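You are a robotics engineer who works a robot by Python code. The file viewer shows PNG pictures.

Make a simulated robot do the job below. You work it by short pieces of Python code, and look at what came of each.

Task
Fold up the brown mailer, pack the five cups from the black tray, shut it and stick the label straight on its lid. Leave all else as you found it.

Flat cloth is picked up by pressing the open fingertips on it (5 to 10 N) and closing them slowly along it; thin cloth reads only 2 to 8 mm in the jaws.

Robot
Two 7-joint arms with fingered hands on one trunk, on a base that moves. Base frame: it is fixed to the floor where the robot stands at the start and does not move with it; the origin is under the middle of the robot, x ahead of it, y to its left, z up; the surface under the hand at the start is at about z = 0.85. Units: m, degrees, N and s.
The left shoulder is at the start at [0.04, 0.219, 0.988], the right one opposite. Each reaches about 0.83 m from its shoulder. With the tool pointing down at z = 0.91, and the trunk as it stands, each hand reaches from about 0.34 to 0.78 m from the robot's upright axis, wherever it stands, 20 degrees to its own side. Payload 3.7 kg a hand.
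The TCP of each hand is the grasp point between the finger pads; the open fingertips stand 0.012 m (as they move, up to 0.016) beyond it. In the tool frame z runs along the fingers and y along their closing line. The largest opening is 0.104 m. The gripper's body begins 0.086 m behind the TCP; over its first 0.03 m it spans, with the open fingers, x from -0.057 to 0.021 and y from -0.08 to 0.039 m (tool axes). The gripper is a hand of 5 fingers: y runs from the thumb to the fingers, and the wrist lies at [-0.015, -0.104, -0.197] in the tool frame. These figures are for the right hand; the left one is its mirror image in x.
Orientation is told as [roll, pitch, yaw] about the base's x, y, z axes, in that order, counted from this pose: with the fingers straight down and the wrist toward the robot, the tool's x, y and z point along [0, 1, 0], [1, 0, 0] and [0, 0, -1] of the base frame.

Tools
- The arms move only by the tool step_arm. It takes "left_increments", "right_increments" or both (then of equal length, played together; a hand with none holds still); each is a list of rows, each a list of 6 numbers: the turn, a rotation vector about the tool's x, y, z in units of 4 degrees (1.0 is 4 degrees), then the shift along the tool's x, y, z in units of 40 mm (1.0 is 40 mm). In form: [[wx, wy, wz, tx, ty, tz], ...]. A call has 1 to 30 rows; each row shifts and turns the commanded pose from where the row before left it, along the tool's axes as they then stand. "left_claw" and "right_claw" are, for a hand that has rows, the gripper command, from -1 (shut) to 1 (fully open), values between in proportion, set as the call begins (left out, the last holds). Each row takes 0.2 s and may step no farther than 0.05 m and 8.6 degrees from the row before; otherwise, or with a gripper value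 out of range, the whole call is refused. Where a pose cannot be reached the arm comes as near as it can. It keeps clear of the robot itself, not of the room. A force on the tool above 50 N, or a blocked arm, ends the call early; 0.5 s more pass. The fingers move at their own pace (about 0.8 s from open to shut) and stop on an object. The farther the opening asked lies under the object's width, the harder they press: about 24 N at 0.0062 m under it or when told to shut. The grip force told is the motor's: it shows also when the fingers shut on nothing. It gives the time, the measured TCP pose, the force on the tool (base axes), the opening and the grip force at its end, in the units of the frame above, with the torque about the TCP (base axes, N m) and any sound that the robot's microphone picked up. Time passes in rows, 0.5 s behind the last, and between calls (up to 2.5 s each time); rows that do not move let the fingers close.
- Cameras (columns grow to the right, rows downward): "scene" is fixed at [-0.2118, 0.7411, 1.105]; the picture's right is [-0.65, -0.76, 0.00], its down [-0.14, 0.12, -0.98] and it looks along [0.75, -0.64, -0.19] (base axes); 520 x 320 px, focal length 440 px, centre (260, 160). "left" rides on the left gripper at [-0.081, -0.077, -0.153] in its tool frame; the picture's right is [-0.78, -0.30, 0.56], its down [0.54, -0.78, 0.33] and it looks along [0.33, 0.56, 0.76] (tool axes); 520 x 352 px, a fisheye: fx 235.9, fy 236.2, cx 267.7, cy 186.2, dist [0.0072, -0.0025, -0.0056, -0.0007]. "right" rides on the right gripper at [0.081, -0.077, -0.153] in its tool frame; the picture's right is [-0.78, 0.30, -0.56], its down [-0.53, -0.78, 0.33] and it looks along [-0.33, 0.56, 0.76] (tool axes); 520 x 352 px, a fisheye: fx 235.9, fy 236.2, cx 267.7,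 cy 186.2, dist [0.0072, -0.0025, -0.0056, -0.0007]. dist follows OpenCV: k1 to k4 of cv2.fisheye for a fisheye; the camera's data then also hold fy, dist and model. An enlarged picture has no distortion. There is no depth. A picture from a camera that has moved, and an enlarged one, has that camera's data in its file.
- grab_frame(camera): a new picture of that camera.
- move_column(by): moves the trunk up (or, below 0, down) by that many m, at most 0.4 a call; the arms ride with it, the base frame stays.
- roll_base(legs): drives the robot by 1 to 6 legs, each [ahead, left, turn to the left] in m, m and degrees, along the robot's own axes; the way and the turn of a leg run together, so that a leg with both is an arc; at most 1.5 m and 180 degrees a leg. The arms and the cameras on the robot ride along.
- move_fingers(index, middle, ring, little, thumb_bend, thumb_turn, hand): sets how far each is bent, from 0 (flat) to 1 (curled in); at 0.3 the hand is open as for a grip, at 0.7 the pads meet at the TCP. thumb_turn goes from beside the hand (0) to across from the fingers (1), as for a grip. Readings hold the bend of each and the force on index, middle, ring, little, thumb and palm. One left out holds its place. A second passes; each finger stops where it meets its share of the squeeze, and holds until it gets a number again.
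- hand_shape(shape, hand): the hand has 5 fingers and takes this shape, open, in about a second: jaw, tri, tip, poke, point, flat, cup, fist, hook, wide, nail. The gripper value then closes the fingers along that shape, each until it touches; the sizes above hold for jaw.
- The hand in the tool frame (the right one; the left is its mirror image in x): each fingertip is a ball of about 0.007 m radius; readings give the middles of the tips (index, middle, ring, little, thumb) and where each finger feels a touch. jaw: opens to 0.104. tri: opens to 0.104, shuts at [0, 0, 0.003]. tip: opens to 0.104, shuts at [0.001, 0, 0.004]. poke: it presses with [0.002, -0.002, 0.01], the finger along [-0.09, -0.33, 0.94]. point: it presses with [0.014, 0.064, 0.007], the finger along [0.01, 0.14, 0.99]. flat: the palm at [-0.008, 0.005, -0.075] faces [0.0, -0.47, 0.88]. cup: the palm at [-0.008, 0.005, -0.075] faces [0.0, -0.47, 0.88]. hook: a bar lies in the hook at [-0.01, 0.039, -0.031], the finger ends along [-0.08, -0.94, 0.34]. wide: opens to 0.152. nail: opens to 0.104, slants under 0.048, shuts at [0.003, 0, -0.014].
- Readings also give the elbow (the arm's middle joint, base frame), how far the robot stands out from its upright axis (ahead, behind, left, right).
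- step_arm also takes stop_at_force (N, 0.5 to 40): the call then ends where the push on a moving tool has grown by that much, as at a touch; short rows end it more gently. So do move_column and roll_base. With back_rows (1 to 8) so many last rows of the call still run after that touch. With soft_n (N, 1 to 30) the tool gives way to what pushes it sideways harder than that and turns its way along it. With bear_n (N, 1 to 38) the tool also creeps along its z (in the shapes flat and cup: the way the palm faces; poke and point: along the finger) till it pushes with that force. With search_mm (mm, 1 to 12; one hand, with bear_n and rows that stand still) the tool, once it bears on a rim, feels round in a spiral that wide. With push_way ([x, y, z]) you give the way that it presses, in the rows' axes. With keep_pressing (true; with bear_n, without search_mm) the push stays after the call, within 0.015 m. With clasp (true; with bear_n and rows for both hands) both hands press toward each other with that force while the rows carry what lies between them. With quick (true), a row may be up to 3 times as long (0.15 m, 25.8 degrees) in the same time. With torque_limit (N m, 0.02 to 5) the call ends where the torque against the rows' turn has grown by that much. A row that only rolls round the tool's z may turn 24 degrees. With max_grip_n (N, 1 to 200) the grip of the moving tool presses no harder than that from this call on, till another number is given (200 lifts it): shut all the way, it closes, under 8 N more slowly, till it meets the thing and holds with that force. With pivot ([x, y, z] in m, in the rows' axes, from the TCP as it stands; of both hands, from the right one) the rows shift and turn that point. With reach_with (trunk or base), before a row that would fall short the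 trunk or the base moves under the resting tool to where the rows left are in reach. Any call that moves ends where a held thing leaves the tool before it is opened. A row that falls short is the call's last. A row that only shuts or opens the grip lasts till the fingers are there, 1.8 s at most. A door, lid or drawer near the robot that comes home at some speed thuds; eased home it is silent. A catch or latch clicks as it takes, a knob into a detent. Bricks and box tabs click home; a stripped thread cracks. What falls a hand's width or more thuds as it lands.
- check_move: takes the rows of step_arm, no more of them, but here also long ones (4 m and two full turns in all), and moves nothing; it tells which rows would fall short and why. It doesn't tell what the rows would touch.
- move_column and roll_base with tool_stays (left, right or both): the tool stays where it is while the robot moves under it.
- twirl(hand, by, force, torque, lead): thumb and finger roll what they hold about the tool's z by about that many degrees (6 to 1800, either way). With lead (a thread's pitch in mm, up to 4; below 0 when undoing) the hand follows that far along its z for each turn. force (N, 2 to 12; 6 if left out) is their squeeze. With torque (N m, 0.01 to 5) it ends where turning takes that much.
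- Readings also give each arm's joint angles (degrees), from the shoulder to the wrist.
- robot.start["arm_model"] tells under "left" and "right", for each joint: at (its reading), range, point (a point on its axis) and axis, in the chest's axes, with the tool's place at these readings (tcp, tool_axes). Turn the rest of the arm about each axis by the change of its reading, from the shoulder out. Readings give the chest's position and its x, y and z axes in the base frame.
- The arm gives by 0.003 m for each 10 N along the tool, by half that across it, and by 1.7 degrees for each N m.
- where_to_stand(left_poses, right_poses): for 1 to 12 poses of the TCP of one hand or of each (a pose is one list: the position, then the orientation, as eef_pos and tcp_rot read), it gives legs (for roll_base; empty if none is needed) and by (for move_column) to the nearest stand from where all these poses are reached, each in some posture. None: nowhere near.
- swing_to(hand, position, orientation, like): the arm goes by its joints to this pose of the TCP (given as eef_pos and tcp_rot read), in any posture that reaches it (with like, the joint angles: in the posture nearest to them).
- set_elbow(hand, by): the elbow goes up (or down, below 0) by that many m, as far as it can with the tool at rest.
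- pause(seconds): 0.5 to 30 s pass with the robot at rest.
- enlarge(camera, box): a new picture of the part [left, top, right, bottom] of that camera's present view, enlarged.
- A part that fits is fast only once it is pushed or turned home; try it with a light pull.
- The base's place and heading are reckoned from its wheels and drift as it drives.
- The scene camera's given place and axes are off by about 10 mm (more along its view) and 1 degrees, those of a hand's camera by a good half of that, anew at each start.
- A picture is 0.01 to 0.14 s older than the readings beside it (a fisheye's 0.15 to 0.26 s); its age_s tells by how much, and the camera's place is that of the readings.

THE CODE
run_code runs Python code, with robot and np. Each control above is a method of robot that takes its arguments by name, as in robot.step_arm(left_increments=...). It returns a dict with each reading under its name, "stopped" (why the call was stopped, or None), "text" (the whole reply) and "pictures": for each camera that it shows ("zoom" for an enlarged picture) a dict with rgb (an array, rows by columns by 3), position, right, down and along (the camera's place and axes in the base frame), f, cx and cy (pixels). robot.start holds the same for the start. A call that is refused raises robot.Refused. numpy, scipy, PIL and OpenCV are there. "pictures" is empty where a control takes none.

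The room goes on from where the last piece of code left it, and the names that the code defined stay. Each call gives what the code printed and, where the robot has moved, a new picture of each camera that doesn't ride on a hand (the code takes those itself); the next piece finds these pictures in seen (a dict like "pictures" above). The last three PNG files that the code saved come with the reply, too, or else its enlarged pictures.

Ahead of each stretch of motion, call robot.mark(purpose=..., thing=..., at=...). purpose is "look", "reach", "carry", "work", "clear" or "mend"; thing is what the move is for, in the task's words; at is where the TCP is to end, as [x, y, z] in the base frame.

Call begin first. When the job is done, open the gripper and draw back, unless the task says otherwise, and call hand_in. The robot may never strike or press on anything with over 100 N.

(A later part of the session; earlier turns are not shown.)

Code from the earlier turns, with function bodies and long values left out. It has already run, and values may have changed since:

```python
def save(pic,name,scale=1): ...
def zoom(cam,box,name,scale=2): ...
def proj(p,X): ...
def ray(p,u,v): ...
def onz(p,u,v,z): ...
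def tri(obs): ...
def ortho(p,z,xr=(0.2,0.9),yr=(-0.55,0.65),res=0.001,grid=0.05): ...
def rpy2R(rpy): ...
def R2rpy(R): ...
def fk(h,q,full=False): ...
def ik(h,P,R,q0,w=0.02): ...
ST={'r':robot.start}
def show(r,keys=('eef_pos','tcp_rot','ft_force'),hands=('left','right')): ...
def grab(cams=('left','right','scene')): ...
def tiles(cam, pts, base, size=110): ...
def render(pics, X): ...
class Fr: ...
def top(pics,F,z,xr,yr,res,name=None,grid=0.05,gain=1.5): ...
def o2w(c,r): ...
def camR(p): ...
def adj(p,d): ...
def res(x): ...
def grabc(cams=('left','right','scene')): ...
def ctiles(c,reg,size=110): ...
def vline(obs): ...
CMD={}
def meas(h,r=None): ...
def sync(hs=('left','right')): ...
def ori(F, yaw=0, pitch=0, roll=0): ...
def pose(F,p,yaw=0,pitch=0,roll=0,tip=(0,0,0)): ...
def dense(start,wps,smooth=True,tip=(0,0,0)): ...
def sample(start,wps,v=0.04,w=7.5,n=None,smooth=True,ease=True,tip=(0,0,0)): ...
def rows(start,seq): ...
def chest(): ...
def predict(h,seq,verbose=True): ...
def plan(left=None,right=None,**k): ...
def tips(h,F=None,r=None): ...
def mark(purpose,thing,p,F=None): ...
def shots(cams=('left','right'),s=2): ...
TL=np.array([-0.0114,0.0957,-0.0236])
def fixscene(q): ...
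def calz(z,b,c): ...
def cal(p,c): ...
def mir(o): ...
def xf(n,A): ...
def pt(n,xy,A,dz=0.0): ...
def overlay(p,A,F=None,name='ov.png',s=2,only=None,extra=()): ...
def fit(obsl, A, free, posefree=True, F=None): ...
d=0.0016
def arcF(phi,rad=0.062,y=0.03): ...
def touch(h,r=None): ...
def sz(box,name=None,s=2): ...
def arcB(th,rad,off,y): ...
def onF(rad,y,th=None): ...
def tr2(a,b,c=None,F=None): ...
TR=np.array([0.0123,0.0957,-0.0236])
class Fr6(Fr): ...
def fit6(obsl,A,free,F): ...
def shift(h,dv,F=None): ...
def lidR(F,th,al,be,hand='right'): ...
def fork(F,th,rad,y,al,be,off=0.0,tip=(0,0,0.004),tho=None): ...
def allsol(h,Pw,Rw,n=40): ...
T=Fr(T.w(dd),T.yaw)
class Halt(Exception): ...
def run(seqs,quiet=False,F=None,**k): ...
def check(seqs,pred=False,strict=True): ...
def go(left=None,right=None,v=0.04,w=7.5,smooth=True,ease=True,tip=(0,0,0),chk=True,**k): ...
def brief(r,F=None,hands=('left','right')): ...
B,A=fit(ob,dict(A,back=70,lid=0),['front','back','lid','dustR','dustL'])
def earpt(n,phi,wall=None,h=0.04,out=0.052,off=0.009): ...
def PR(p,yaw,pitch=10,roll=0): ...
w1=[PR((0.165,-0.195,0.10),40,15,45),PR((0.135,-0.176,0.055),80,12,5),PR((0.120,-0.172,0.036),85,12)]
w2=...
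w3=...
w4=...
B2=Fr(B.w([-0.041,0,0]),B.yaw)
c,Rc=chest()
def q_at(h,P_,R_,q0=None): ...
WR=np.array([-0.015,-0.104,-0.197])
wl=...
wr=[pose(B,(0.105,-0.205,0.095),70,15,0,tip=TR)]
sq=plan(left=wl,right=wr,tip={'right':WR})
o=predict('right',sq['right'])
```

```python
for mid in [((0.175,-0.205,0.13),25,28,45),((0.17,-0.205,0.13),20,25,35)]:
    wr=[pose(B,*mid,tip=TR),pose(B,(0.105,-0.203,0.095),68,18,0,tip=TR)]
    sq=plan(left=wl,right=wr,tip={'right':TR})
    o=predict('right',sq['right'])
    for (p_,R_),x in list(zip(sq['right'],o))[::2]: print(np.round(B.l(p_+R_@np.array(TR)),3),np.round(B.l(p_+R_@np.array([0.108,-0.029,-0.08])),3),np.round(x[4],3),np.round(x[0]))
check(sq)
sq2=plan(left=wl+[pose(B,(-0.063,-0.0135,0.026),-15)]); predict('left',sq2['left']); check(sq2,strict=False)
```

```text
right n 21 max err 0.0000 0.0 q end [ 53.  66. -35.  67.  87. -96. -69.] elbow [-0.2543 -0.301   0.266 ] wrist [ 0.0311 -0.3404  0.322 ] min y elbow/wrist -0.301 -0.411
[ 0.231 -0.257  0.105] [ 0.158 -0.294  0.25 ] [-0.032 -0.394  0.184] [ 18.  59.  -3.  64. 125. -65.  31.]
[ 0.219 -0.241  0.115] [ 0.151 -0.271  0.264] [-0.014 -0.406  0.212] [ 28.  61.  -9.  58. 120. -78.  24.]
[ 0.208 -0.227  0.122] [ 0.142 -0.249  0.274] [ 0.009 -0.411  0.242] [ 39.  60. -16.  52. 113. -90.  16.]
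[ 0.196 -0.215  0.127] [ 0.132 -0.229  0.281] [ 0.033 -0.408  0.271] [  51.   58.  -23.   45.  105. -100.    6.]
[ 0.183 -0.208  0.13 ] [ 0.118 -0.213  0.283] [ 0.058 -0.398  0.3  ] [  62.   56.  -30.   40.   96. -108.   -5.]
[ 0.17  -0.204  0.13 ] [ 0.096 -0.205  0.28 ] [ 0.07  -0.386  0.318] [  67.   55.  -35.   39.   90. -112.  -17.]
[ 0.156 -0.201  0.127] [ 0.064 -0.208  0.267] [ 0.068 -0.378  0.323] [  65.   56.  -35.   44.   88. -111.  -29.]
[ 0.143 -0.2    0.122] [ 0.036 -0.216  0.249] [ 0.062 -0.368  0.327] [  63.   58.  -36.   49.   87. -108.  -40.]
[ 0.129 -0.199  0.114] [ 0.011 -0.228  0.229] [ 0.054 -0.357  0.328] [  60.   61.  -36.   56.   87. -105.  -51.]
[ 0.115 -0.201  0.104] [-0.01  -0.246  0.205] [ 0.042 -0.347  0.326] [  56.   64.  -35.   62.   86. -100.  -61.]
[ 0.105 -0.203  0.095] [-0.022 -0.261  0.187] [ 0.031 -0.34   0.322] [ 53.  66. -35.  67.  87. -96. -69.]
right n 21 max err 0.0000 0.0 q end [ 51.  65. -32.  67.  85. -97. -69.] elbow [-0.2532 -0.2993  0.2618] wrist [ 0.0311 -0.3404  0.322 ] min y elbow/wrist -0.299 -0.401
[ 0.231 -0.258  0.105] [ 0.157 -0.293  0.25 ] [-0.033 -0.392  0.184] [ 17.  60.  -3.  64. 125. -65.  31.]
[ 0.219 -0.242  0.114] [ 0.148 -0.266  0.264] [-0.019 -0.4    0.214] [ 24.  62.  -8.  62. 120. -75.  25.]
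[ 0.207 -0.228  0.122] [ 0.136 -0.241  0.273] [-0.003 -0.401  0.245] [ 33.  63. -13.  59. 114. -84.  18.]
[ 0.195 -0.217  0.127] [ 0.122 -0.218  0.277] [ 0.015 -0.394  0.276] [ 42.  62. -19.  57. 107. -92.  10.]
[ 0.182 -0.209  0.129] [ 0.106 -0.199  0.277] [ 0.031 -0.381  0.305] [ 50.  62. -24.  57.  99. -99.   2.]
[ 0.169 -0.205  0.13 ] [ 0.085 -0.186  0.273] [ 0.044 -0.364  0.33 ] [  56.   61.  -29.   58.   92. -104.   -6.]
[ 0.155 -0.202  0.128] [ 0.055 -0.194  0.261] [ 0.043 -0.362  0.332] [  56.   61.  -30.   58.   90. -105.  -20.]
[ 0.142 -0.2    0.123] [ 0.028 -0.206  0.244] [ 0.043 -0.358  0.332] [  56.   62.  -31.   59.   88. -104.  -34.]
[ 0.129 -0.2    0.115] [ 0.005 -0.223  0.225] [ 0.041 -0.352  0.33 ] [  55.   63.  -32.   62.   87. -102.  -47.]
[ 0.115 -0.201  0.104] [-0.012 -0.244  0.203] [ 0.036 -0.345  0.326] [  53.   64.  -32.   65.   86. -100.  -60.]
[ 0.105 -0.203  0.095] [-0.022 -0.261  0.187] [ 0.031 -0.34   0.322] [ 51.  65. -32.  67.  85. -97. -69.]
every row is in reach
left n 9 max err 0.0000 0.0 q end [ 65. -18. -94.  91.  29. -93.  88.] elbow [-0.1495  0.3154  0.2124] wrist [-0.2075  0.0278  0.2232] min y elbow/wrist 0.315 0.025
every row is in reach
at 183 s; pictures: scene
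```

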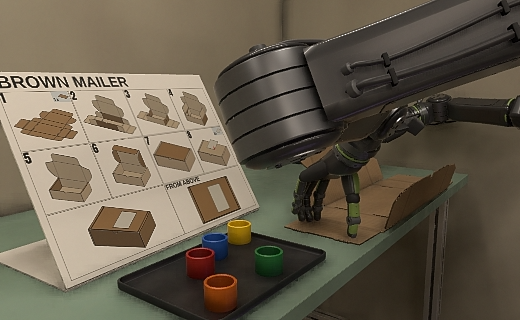

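```python
wr=[pose(B,(0.175,-0.207,0.13),12,22,28,tip=TR),pose(B,(0.105,-0.203,0.095),68,18,0,tip=TR)]
sq=plan(left=wl,right=wr,tip={'right':TR})
o=predict('right',sq['right']); check(sq)
mark('reach','brown mailer',(-0.022,-0.0135,0.026))
r=run(sq,F=B,left_claw=0.65,max_grip_n=200)
print(tips('left'),tips('right'))
P=shots()
overlay(P['right'],A,name='right.png'); overlay(P['left'],A,name='left.png')
```

```text
right n 21 max err 0.0000 0.0 q end [ 51.  65. -31.  67.  85. -98. -69.] elbow [-0.2526 -0.2984  0.2596] wrist [ 0.0311 -0.3404  0.322 ] min y elbow/wrist -0.303 -0.393
every row is in reach
t 188.3 stopped: None
  left tcp [-0.0223 -0.0127  0.0266] ypr [-15.3   0.    0.2] F [ 1.2  0.8 -0.3] ff [0.0, 0.0, 0.0, 0.0, 0.1, 0.1] open 0.0845 err [-0.3  0.8  0.6] elbow [-0.145  0.323  0.221]
  right tcp [ 0.076  -0.2979  0.1042] ypr [67.8 17.9  0. ] F [ 0.4  0.3 -0.2] ff [0.1, 0.1, 0.0, 0.0, 0.0, 0.0] open 0.1523 err [-3.6  0.9  2.1] elbow [-0.258 -0.301  0.262]
[[ 0.0243 -0.0315  0.0218]
 [ 0.0283 -0.0153  0.022 ]
 [ 0.0336  0.0011  0.0274]
 [ 0.0362  0.0146  0.0413]
 [-0.0709  0.0003  0.0237]] [[ 0.1011 -0.2017  0.0994]
 [ 0.0893 -0.2903  0.1613]
 [ 0.103  -0.2981  0.1663]
 [ 0.1117 -0.3044  0.1699]
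 [-0.0249 -0.2601  0.1892]]
at 188 s; pictures: scene, right.png, left.png
```

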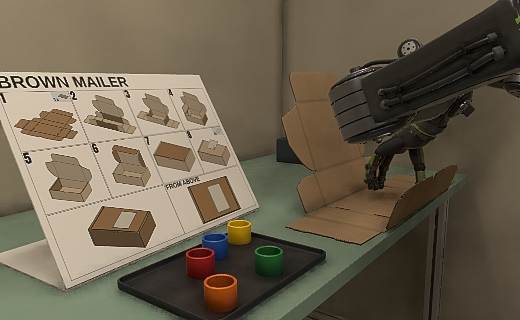

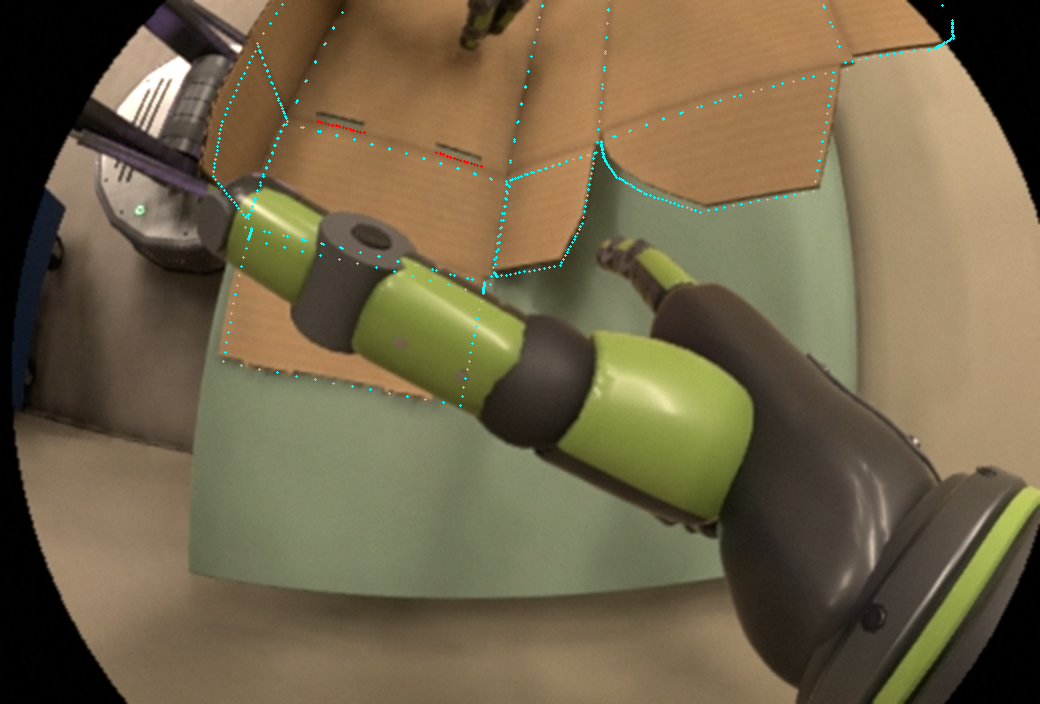

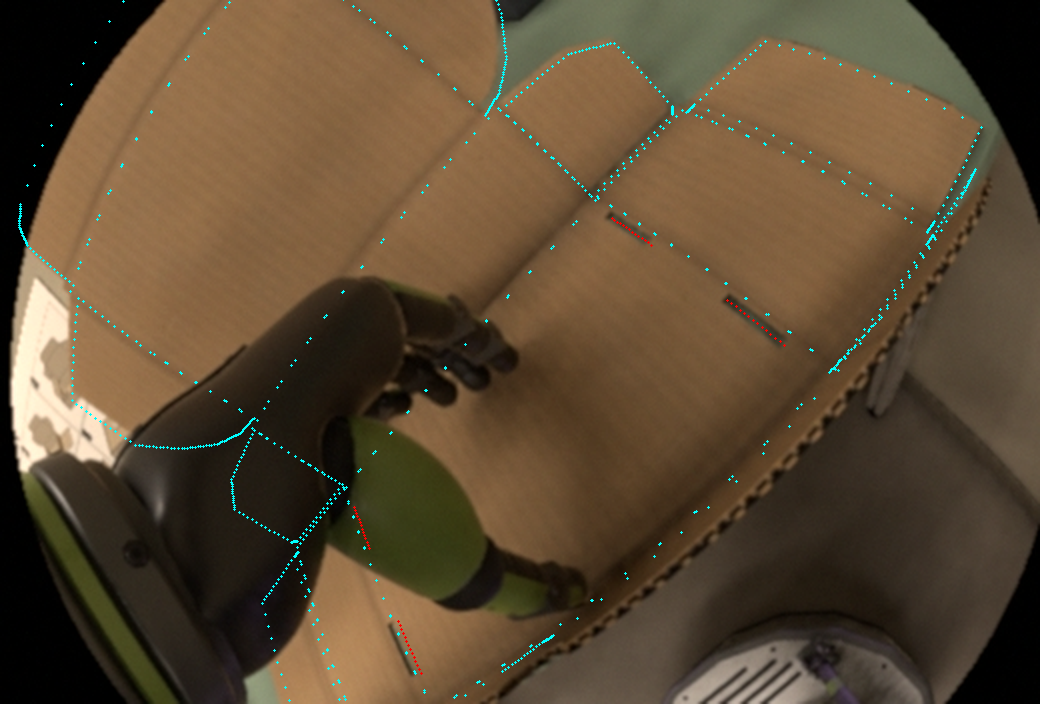

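```python
mark('work','brown mailer',(-0.064,-0.0135,0.026))
go(left=[pose(B,(-0.064,-0.0135,0.026),-15)],v=0.011,F=B,quiet=True)
B2=Fr(B.w([-0.041,0,0]),B.yaw)
mark('work','brown mailer',(0.004,0.03,0.006),B2)
go(left=[pose(B2,(0.0,0.018,0.028),-15),pose(B2,(0.004,0.03,0.018),-15)],v=0.02,F=B2,quiet=True)
r=go(left=[pose(B2,(0.004,0.03,0.005),-15)],v=0.006,F=B2)
P=shots()
overlay(P['right'],A,F=B2,name='right.png'); overlay(P['left'],A,F=B2,name='left.png')
```

```text
t 192.2 stopped: None
  left tcp [0.0067 0.0287 0.0137] ypr [-15.3  -0.8   0. ] F [-0.6  1.2 14.1] ff [0.0, 9.0, 0.0, 0.0, 5.1, 0.1] open 0.0839 err [ 2.7 -1.3  8.7] elbow [-0.145  0.364  0.19 ]
  right tcp [ 0.1178 -0.2995  0.1049] ypr [67.8 17.9  0. ] F [-0.7  0.  -0.8] ff [0.0, 0.0, 0.0, 0.0, 0.0, 0.1] open 0.1522 err [-2.8 -0.7  2.8] elbow [-0.256 -0.299  0.264]
at 192 s; pictures: scene, right.png, left.png
```

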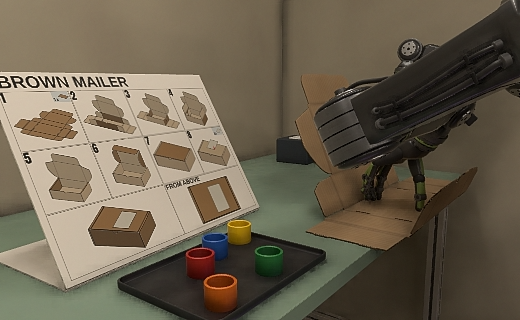

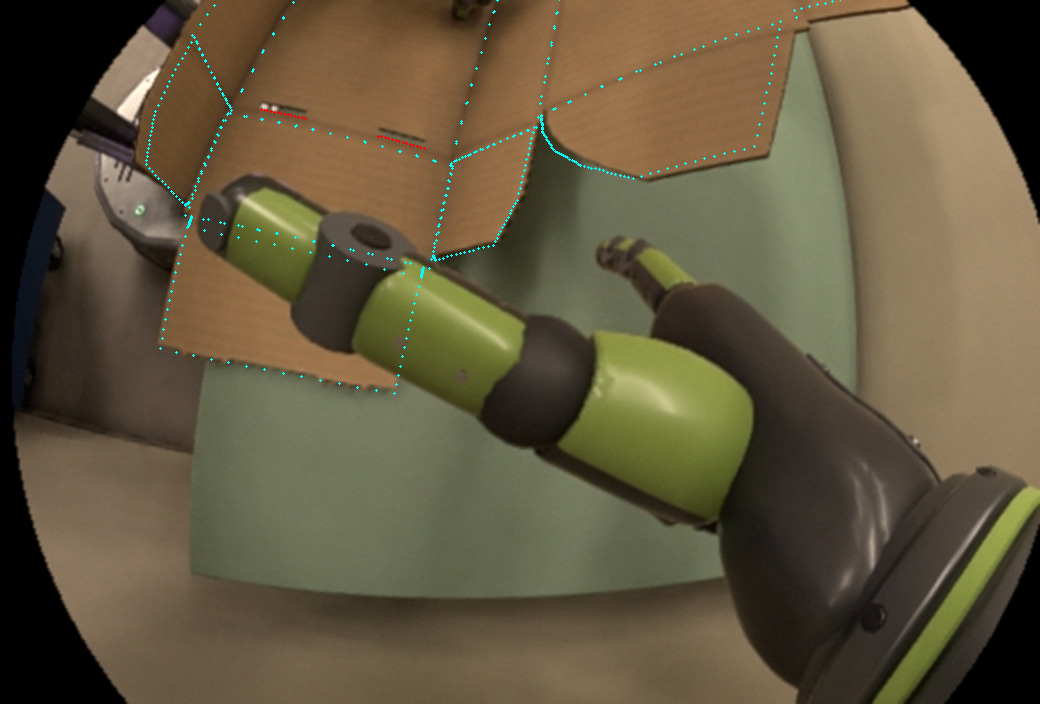

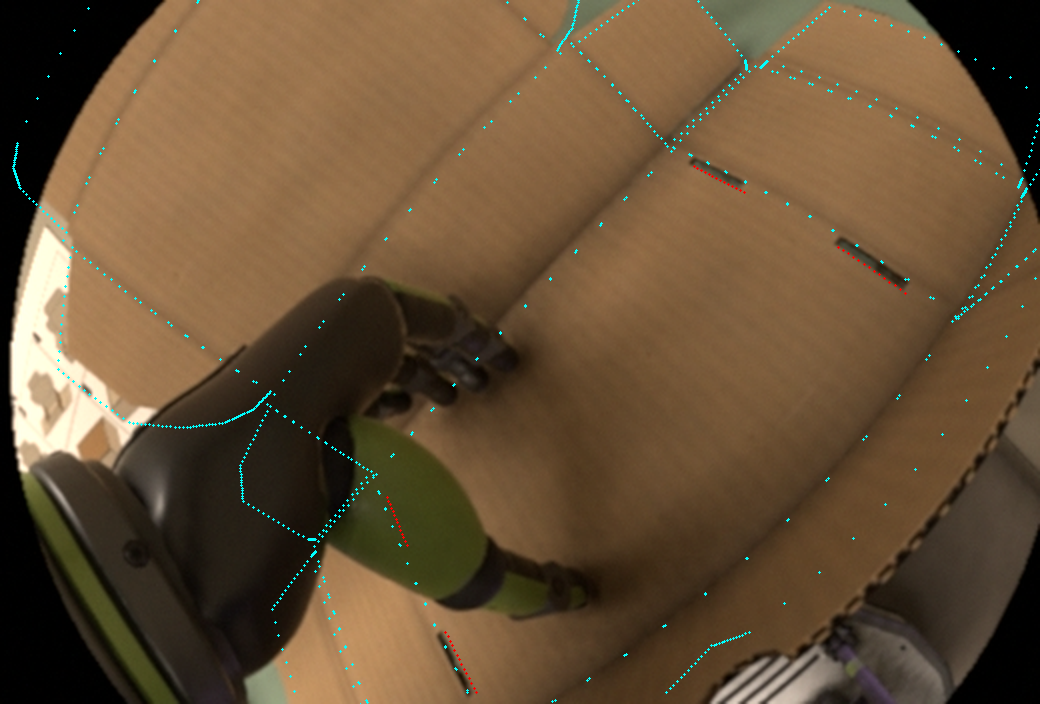

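```python
B=B2
w1=[PR((0.135,-0.18,0.06),74,14),PR((0.122,-0.171,0.036),78,11)]
w2=[PR((0.102,-0.171,0.035),78,10),PR((0.079,-0.171,0.042),78,10),PR((0.059,-0.162,0.047),78,9),PR((0.048,-0.145,0.053),77,7),PR((0.045,-0.128,0.056),75,5),PR((0.049,-0.108,0.057),73,4),PR((0.058,-0.090,0.055),70,3)]
mark('reach','brown mailer: rear right ear',(0.122,-0.171,0.036))
go(right=w1,tip=TR,v=0.025,F=B,quiet=True)
mark('work','brown mailer: rear right ear',(0.058,-0.09,0.055))
r=go(right=w2,tip=TR,v=0.014,F=B)
print(tips('right')[0],touch('right'))
P=shots()
AA=dict(A,eBR=130)
overlay(P['right'],AA,name='right.png'); overlay(P['left'],AA,name='left.png')
```

```text
t 197.3 stopped: None
  left tcp [0.0072 0.0283 0.0136] ypr [-15.2  -0.7   0.1] F [ 0.3  0.5 14.7] ff [0.0, 8.6, 0.0, 0.1, 5.7, 0.0] open 0.0829 err [ 3.2 -1.7  8.6] elbow [-0.144  0.363  0.189]
  right tcp [ 0.0338 -0.1869  0.0383] ypr [69.9  3.  -0.1] F [ 0.9 -0.1 -0.4] ff [0.6, 0.0, 0.1, 0.1, 0.0, 0.1] open 0.1522 err [-2.7 -1.7  1.9] elbow [-0.351 -0.338  0.317]
[ 0.0552 -0.0883  0.0617] [[0.0619, -0.0818, 0.0599], None, None, None, None]
at 197 s; pictures: scene, right.png, left.png
```

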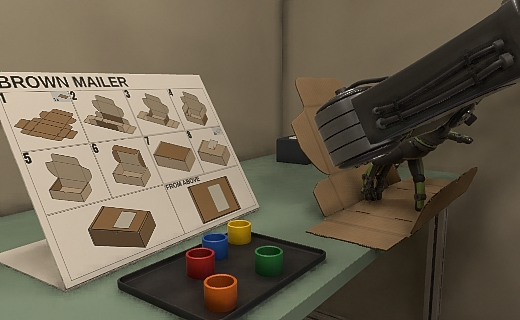

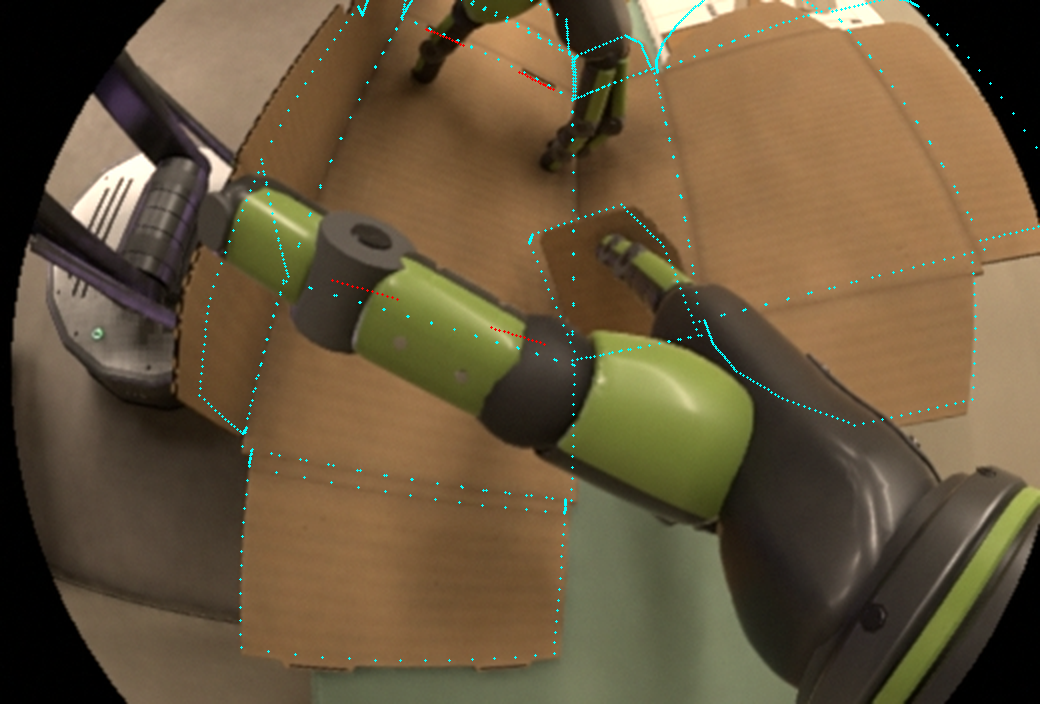

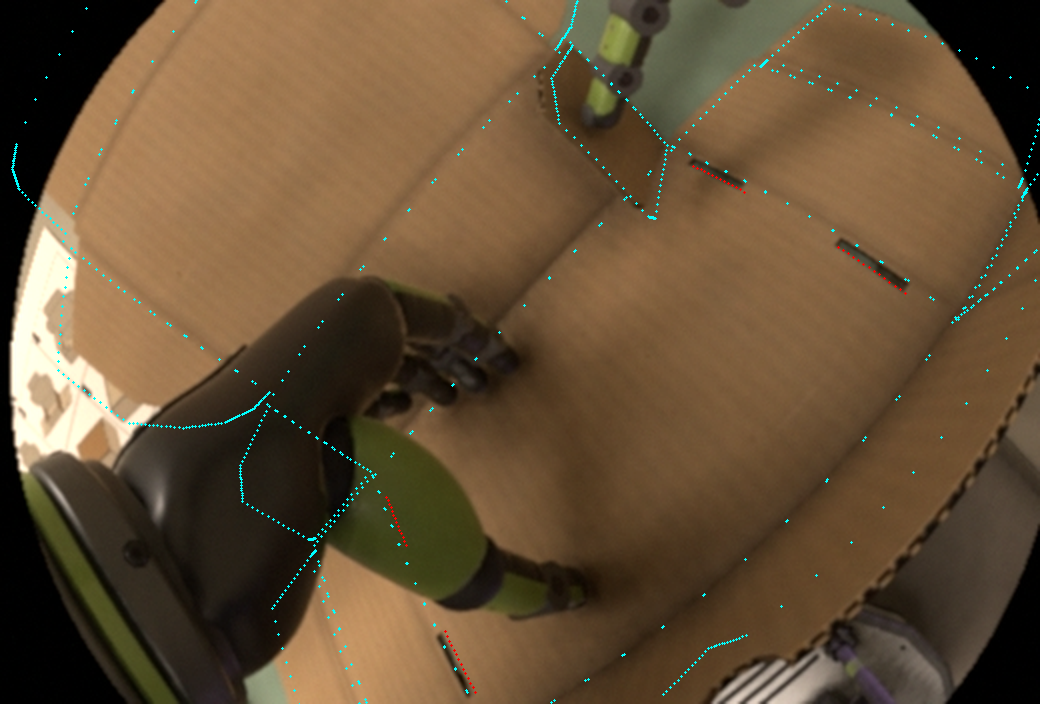

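```python
print(ST['r']['right_fingertips'][0],ST['r']['right_bend'])
obs=[(P['right'],(178,398),'eFR',(-0.133,-0.1915),0),(P['right'],(243,433),'eFR',(-0.084,-0.1915),0),(P['right'],(242,653),'inR',(-0.0712,-0.274),d),(P['right'],(556,657),'inR',(0.0712,-0.274),d),(P['right'],(338,3),'eFL',(-0.133,0.1915),0)]
G,AA=fit(obs[:4],A,['front'])
G,AA2=fit(obs,A,['front'])
overlay(P['right'],AA,F=G,name='right.png')
zoom('right',[40,0,260,240],'z.png',2)
```

```text
[0.0137, 0.0986, -0.0286] [0.0, 1.0, 1.0, 1.0, 0.34, 0.01]
origin in T [-0.0865 -0.0018  0.    ] yaw in T -0.36 {'front': 67.0} res [0.7 1.4 0.7 0.2]
origin in T [-0.1002  0.0044  0.    ] yaw in T 2.52 {'front': -46.1} res [16.7  5.4  3.5  9.8  8.8]
at 198 s; pictures: right.png, z.png
```

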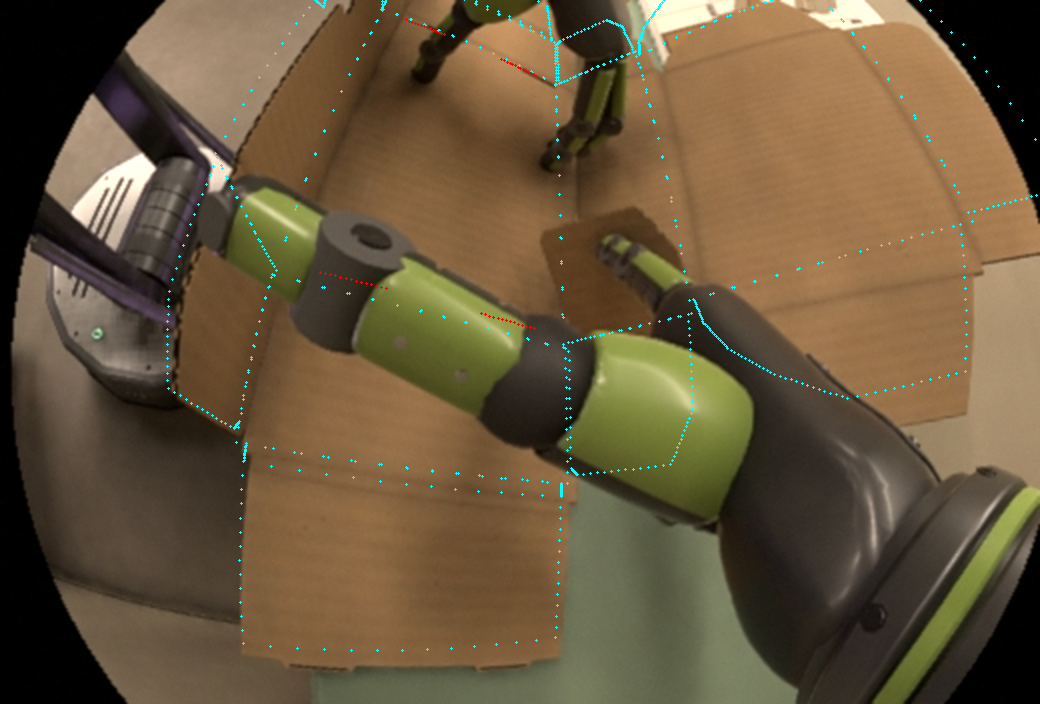

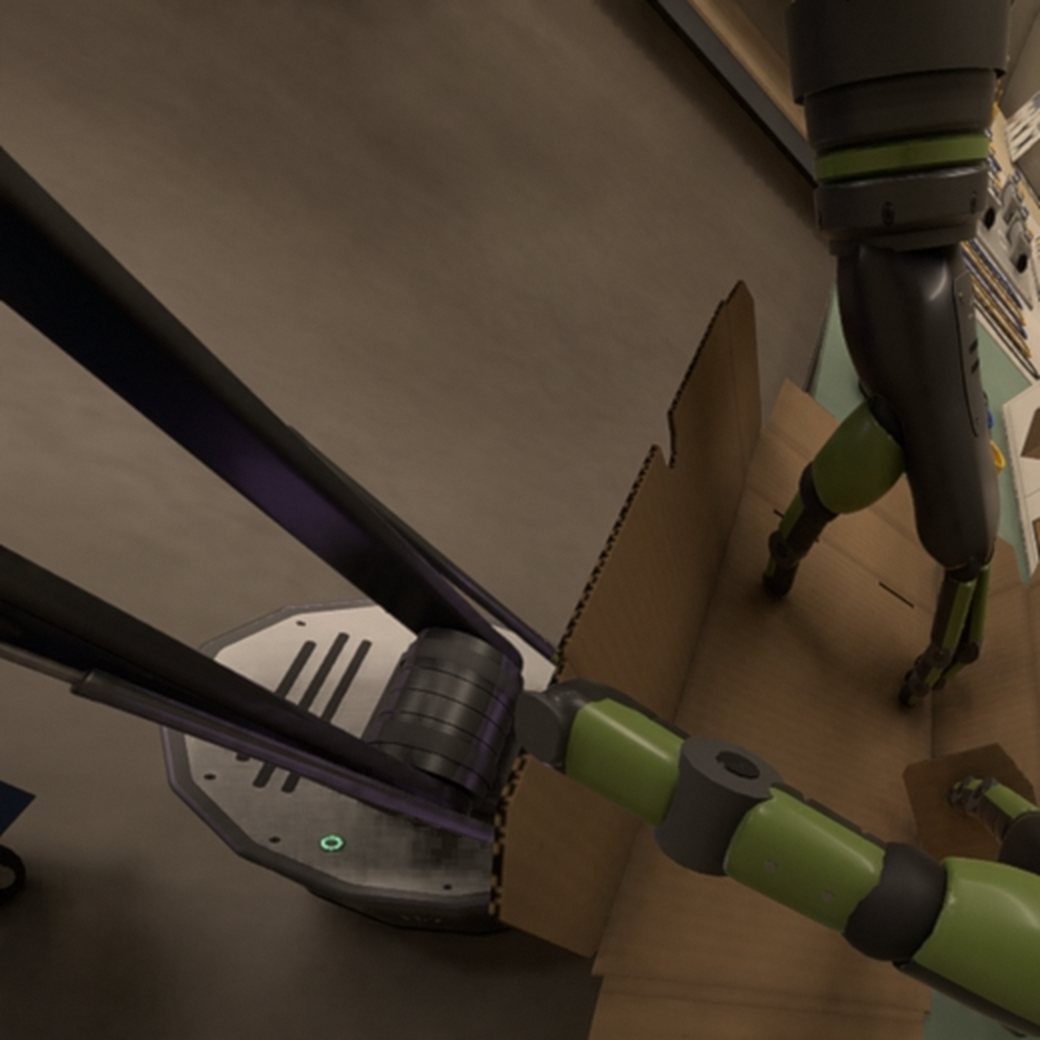

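```python
B,A=fit(obs[:4],A,['front'])
TR=np.array([0.0137,0.0986,-0.0286])
print(B.l(CMD['right'][0]+CMD['right'][1]@TR))
go(right=[PR((0.062,-0.083,0.057),70,3)],tip=TR,v=0.01,F=B,quiet=True)
w3=[PR((0.040,-0.118,0.064),74,6),PR((-0.01,-0.155,0.10),80,10),PR((-0.095,-0.174,0.105),86,12),PR((-0.135,-0.172,0.07),90,12),PR((-0.122,-0.171,0.036),90,11)]
w4=[PR((-0.102,-0.171,0.035),90,10),PR((-0.079,-0.171,0.042),90,10),PR((-0.059,-0.162,0.047),90,9),PR((-0.048,-0.145,0.053),90,7),PR((-0.045,-0.128,0.056),90,5),PR((-0.049,-0.108,0.057),90,4),PR((-0.060,-0.085,0.055),90,3)]
sq=plan(right=w3+w4,tip=TR); predict('right',sq['right']); check(sq)
mark('reach','brown mailer: front right ear',(-0.122,-0.171,0.036))
go(right=w3,tip=TR,v=0.03,F=B,quiet=True)
mark('work','brown mailer: front right ear',(-0.06,-0.085,0.055))
r=go(right=w4,tip=TR,v=0.014,F=B)
print(tips('right')[0],touch('right'))
P=shots()
AA=dict(A,eBR=72,eFR=133)
overlay(P['right'],AA,name='right.png'); overlay(P['left'],AA,name='left.png')
```

```text
origin in T [-0.0865 -0.0018  0.    ] yaw in T -0.36 {'front': 67.0} res [0.7 1.4 0.7 0.2]
[ 0.0561 -0.0847  0.0598]
right n 12 max err 0.0000 0.0 q end [ 22.  98. -49. 108. 128. -57. -92.] elbow [-0.3727 -0.3417  0.3697] wrist [-0.1196 -0.2806  0.2341] min y elbow/wrist -0.342 -0.342
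every row is in reach
t 204.9 stopped: None
  left tcp [0.0038 0.0293 0.0134] ypr [-15.   -0.7   0. ] F [-0.4  1.  14.5] ff [0.1, 8.9, 0.0, 0.0, 6.1, 0.0] open 0.0828 err [ 2.  -2.2  8.4] elbow [-0.146  0.361  0.196]
  right tcp [-0.0467 -0.1856  0.0338] ypr [90.   3.  -0.1] F [ 1.3 -1.2 -0.8] ff [0.8, 0.1, 0.1, 0.1, 0.0, 0.0] open 0.1531 err [-0.4 -0.6  2.2] elbow [-0.372 -0.337  0.379]
[-0.0576 -0.0875  0.0554] [[-0.0616, -0.0812, 0.0521], None, None, None, None]
at 205 s; pictures: scene, right.png, left.png
```

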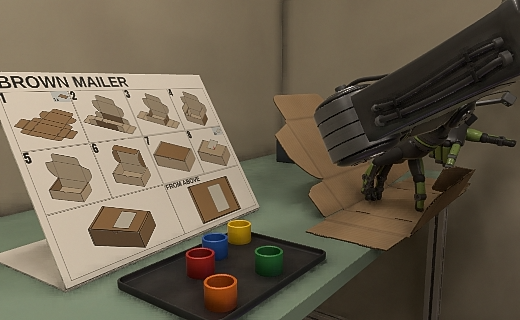

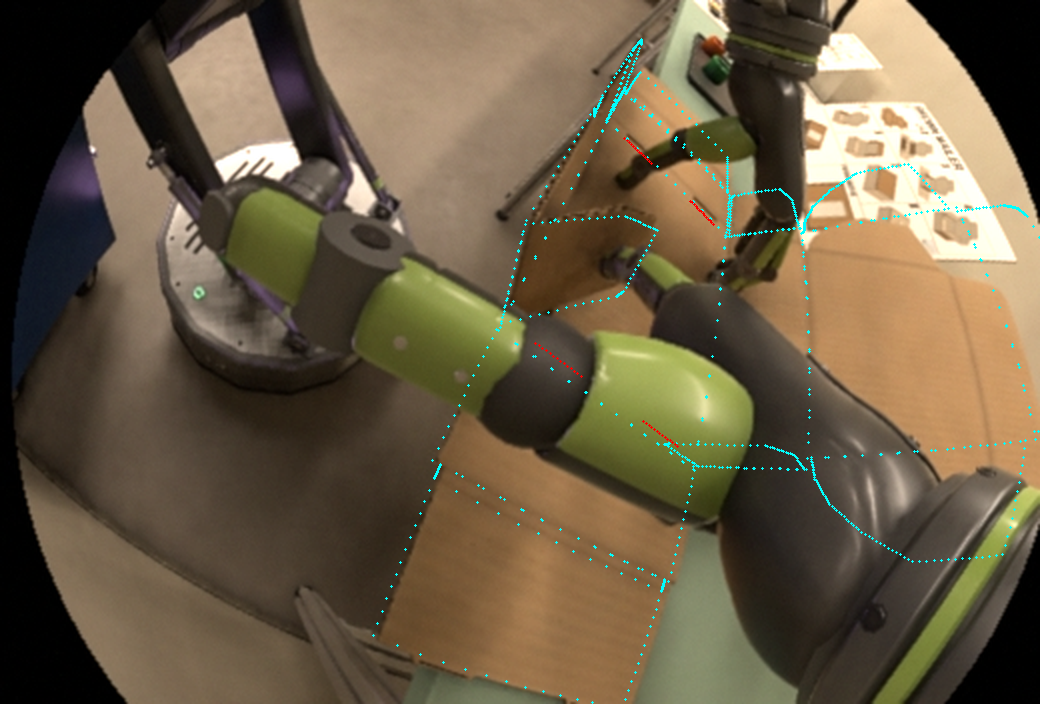

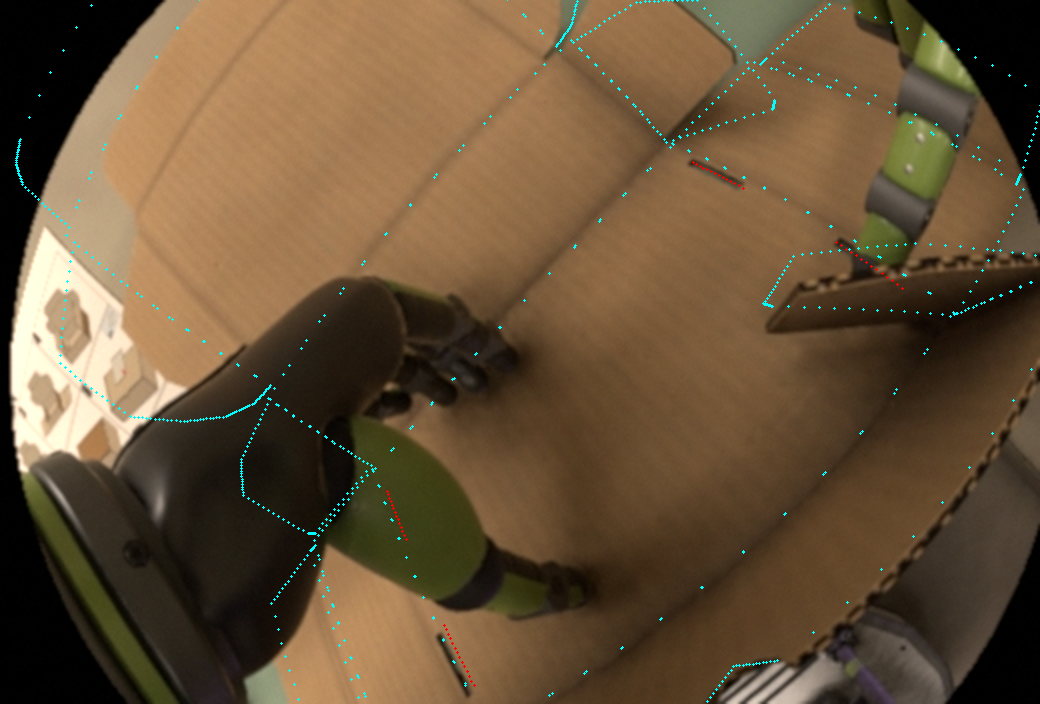

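```python
P=shots(('left','right'))
zs=sz([260,80,420,240],'s.png')
zl=zoom('left',[240,0,420,120],'z.png',2)
overlay(P['left'],dict(A,back=60,lid=-8,eBR=45,eFR=138),name='left.png')
```

```text
at 205 s; pictures: s.png, z.png, left.png
```

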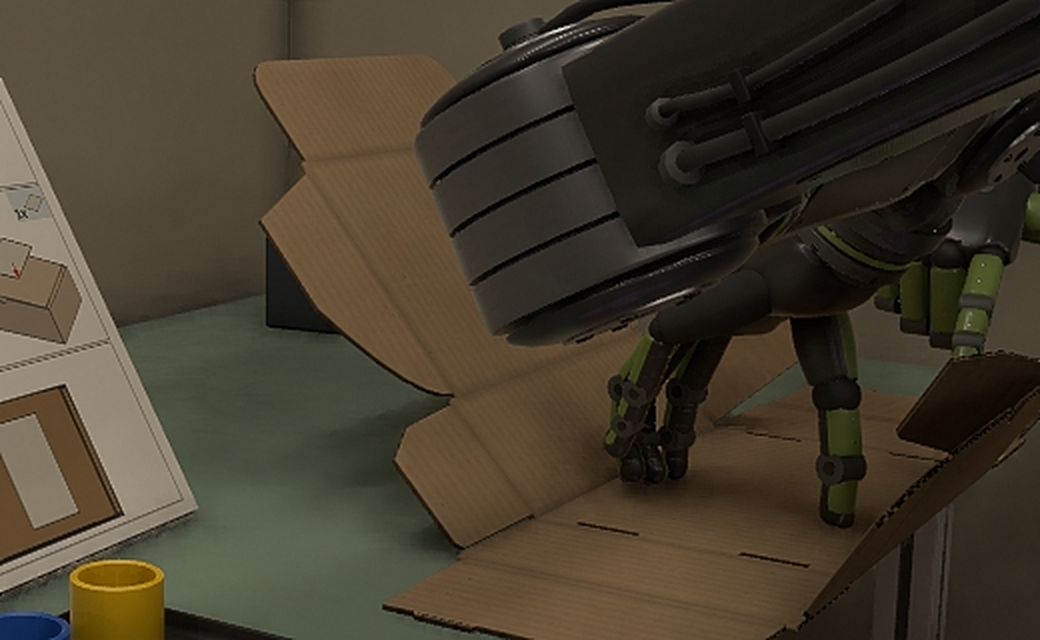

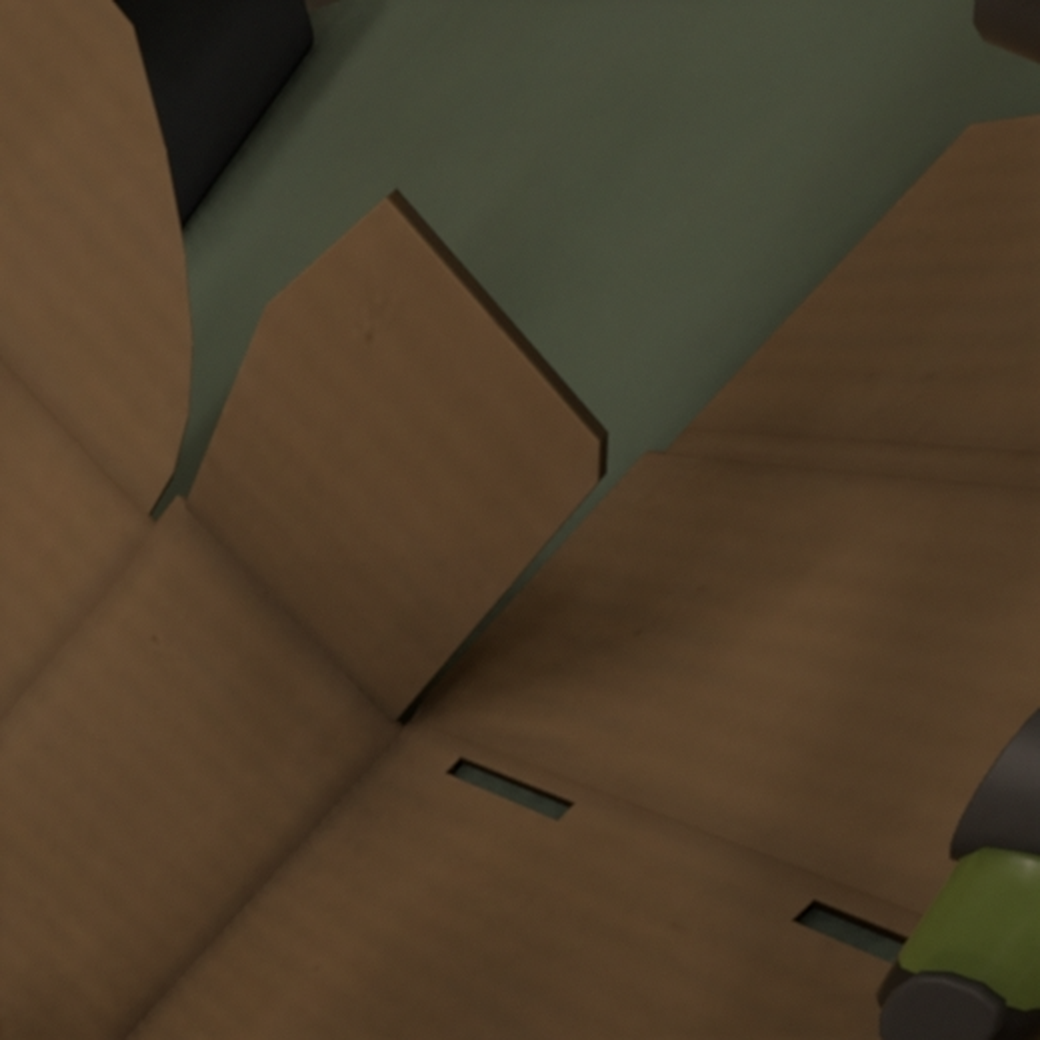

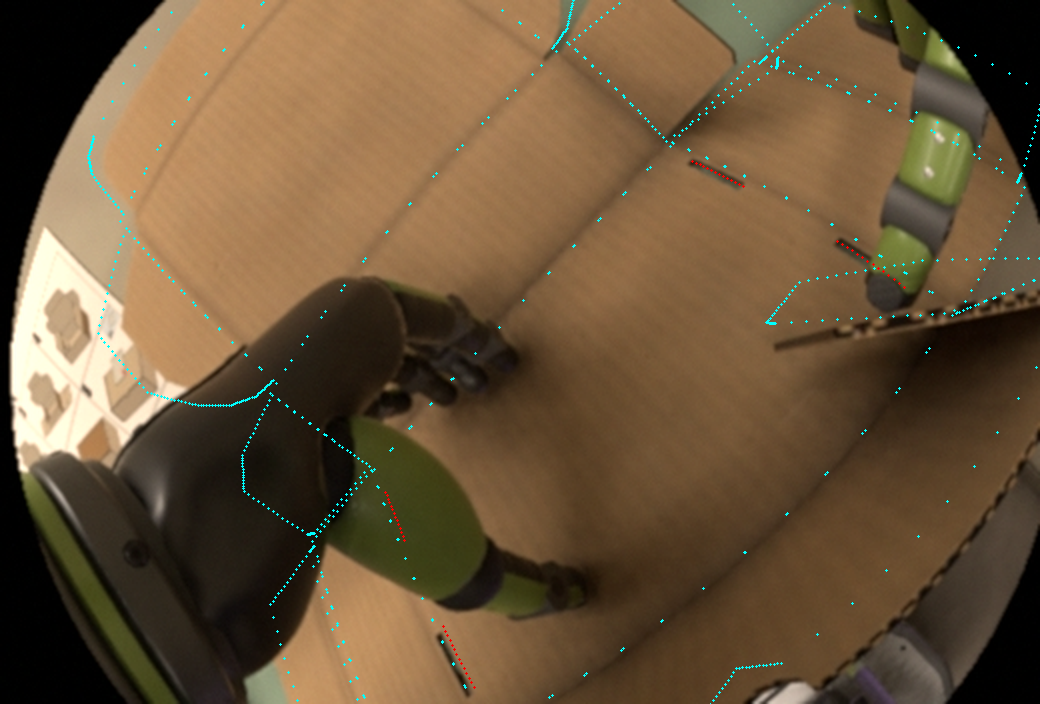

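```python
bl=robot.grab_frame(camera='left')['pictures']['left']
zlc=calz(zl,bl,'left')
obs=[(zlc,(392,193),'eBR',(0.133,-0.1915),d),(zlc,(600,437),'eBR',(0.084,-0.1915),d),(zlc,(268,303),'eBR',(0.1455,-0.167),d),(zlc,(153,520),'back',(0.1505,-0.111),d),
(zs,(393,463),'eBL',(0.133,0.1915),0),(zs,(407,428),'eBL',(0.1455,0.167),0),(zs,(452,396),'back',(0.1505,0.111),0),(zs,(261,222),'dustL',(0.273,0.1755),0),(zs,(303,162),'lid',(0.3025,0.108),0),(zs,(384,606),'inL',(0.0712,0.274),0),(zs,(897,431),'eFR',(-0.084,-0.1915),0),(zs,(950,360),'eFR',(-0.133,-0.1915),0),(P['left'],(777,348),'eFR',(-0.082,-0.19),0)]
A0=dict(A,eBR=60,eFR=135,eBL=0)
G,AA=fit(obs,A0,['back','lid','eBR','eBL','dustL','front','eFR'])
overlay(zs,AA,F=G,name='s.png'); overlay(P['left'],AA,F=G,name='left.png')
```

```text
origin in T [-0.0853 -0.0028  0.    ] yaw in T 0.97 {'back': 47.4, 'lid': 2.9, 'eBR': 67.4, 'eBL': -1.8, 'dustL': -0.8, 'front': 58.4, 'eFR': 146.3} res [0.5 0.2 0.4 1.4 1.1 1.1 2.3 1.9 0.4 0.4 1.2 0.7 0.9]
at 205 s; pictures: s.png, left.png
```

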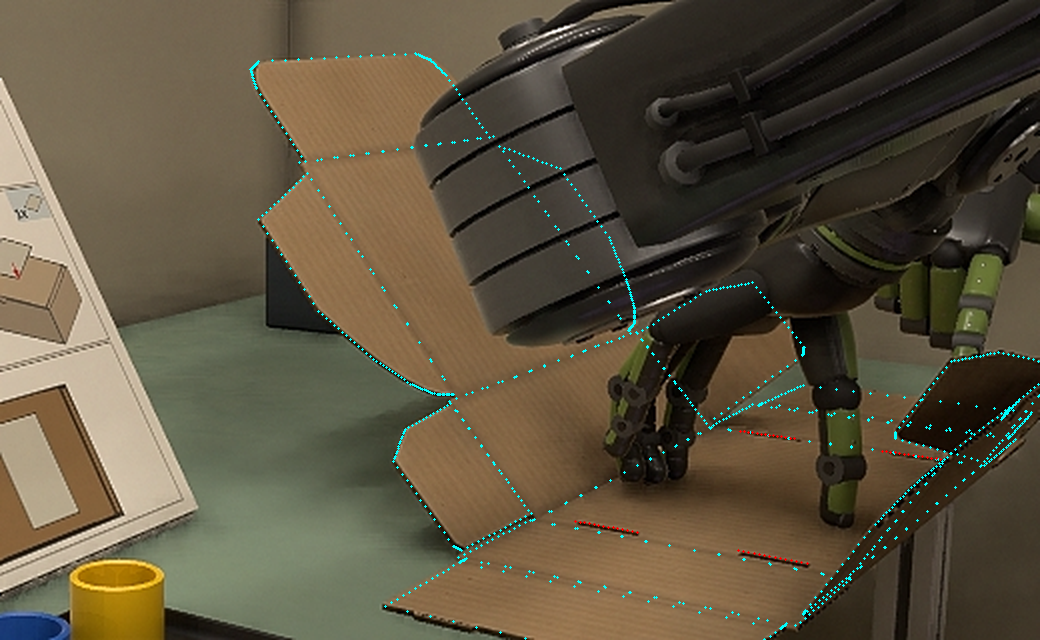

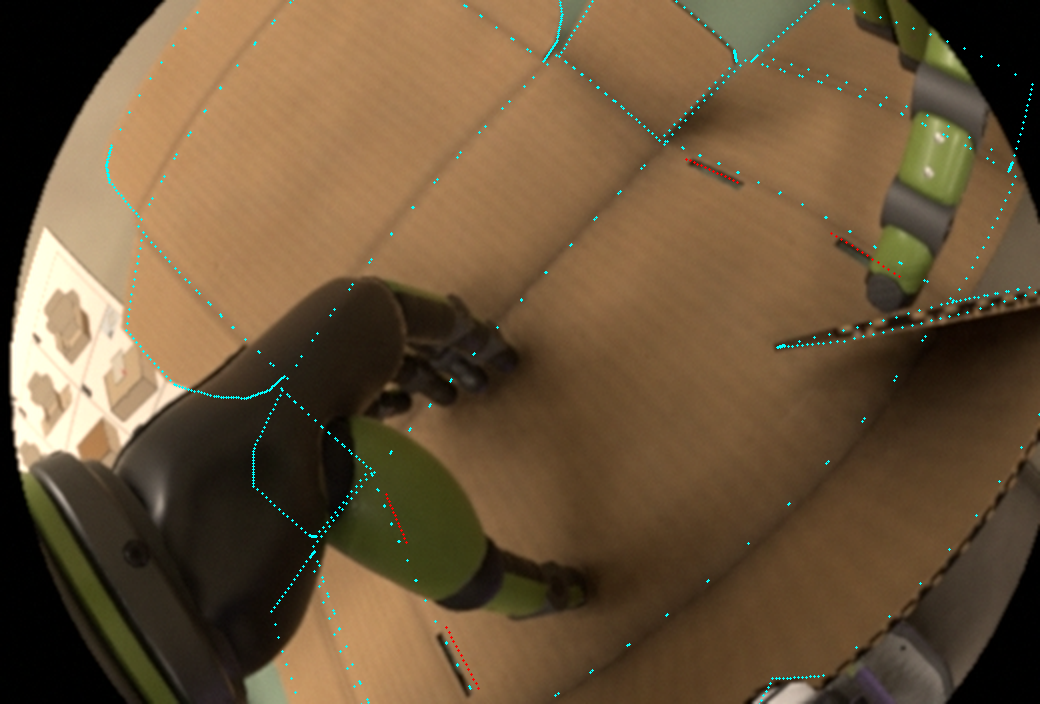

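```python
B=Fr(T.w([-0.086,-0.002,0]),T.yaw+0.2)
A=dict(AA); A['eFR']=68; A['front']=62
def wingtip(side,th,r,yaw,pitch,s,xe=-0.0735,rad=0.0105,slant=35):
    # side -1 right, +1 left: fingertip centre so that the finger carries the wing's front edge at radius r
    t=np.radians(th); ps=np.radians(yaw); sl=np.radians(slant+pitch)
    e=np.array([0,side*np.cos(t),np.sin(t)]); no=np.array([0,side*np.sin(t),-np.cos(t)])
    f=np.array([np.cos(sl)*np.cos(ps),np.cos(sl)*np.sin(ps),-np.sin(sl)])
    E=np.array([xe,side*0.1212,d])+r*e
    n=np.cross(f,e); n/=np.linalg.norm(n); n*=np.sign(n@no)
    p=E+rad*n+s*f
    gap=(p-E)@no
    if gap<0.0095: p=p+no*(0.0095-gap)
    return p
wa=[PR((-0.045,-0.122,0.062),84,5),PR((-0.05,-0.168,0.075),62,6),PR((-0.10,-0.215,0.05),32,4),PR((-0.122,-0.24,0.005),15,0),PR((-0.10,-0.24,-0.022),15,0),PR(wingtip(-1,-4,0.12,15,0,0.022),15,0)]
wb=[PR(wingtip(-1,th,0.12,yw,0,s),yw,0) for th,yw,s in [(0,15,0.022),(10,15,0.022),(20,16,0.028),(35,20,0.038),(50,25,0.04),(65,30,0.04),(80,35,0.04),(92,38,0.04),(102,40,0.04)]]
for w_ in wa+wb: print(np.round(B.l(w_[0]+w_[1]@TR),3))
sq=plan(right=wa+wb,tip=TR); o=predict('right',sq['right'])
for x in o[::2]: print(np.round(x[0]),round(x[1],4),np.round(x[3],3),np.round(x[4],3))
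check(sq,strict=False)
```

```text
[-0.045 -0.122  0.062]
[-0.05  -0.168  0.075]
[-0.1   -0.215  0.05 ]
[-0.122 -0.24   0.005]
[-0.1   -0.24  -0.022]
[-0.062 -0.236 -0.028]
[-0.062 -0.237 -0.02 ]
[-0.062 -0.236  0.001]
[-0.057 -0.231  0.018]
[-0.048 -0.214  0.041]
[-0.045 -0.192  0.064]
[-0.043 -0.169  0.081]
[-0.042 -0.147  0.093]
[-0.041 -0.127  0.1  ]
[-0.041 -0.109  0.103]
right n 18 max err 0.0000 0.0 q end [ 28. 126. -73. 133. 157. -16. -85.] elbow [-0.4529 -0.2983  0.4934] wrist [-0.2632 -0.2644  0.272 ] min y elbow/wrist -0.341 -0.353
[ 21.  99. -48. 105. 129. -58. -93.] 0.0 [-0.374 -0.341  0.376] [-0.117 -0.298  0.241]
[ 24. 109. -58. 106. 140. -50. -94.] 0.0 [-0.401 -0.333  0.424] [-0.159 -0.335  0.258]
[ 28. 117. -70. 111. 148. -40. -94.] 0.0 [-0.431 -0.32   0.456] [-0.213 -0.35   0.262]
[ 36. 124. -86. 117. 156. -30. -97.] 0.0 [-0.471 -0.306  0.469] [-0.283 -0.351  0.248]
[  47.  129. -104.  120.  161.  -21. -101.] 0.0 [-0.515 -0.295  0.459] [-0.349 -0.341  0.222]
[  66.  130. -125.  119.  164.  -12. -105.] 0.0 [-0.557 -0.292  0.407] [-0.393 -0.323  0.166]
[  63.  120. -121.  117.  164.   -5.  -98.] 0.0 [-0.507 -0.319  0.393] [-0.336 -0.32   0.154]
[ 43. 124. -96. 125. 162. -11. -91.] 0.0 [-0.487 -0.308  0.456] [-0.307 -0.31   0.225]
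[ 31. 126. -77. 131. 158. -17. -87.] 0.0 [-0.462 -0.299  0.489] [-0.269 -0.279  0.268]
every row is in reach
at 205 s; pictures: scene
```

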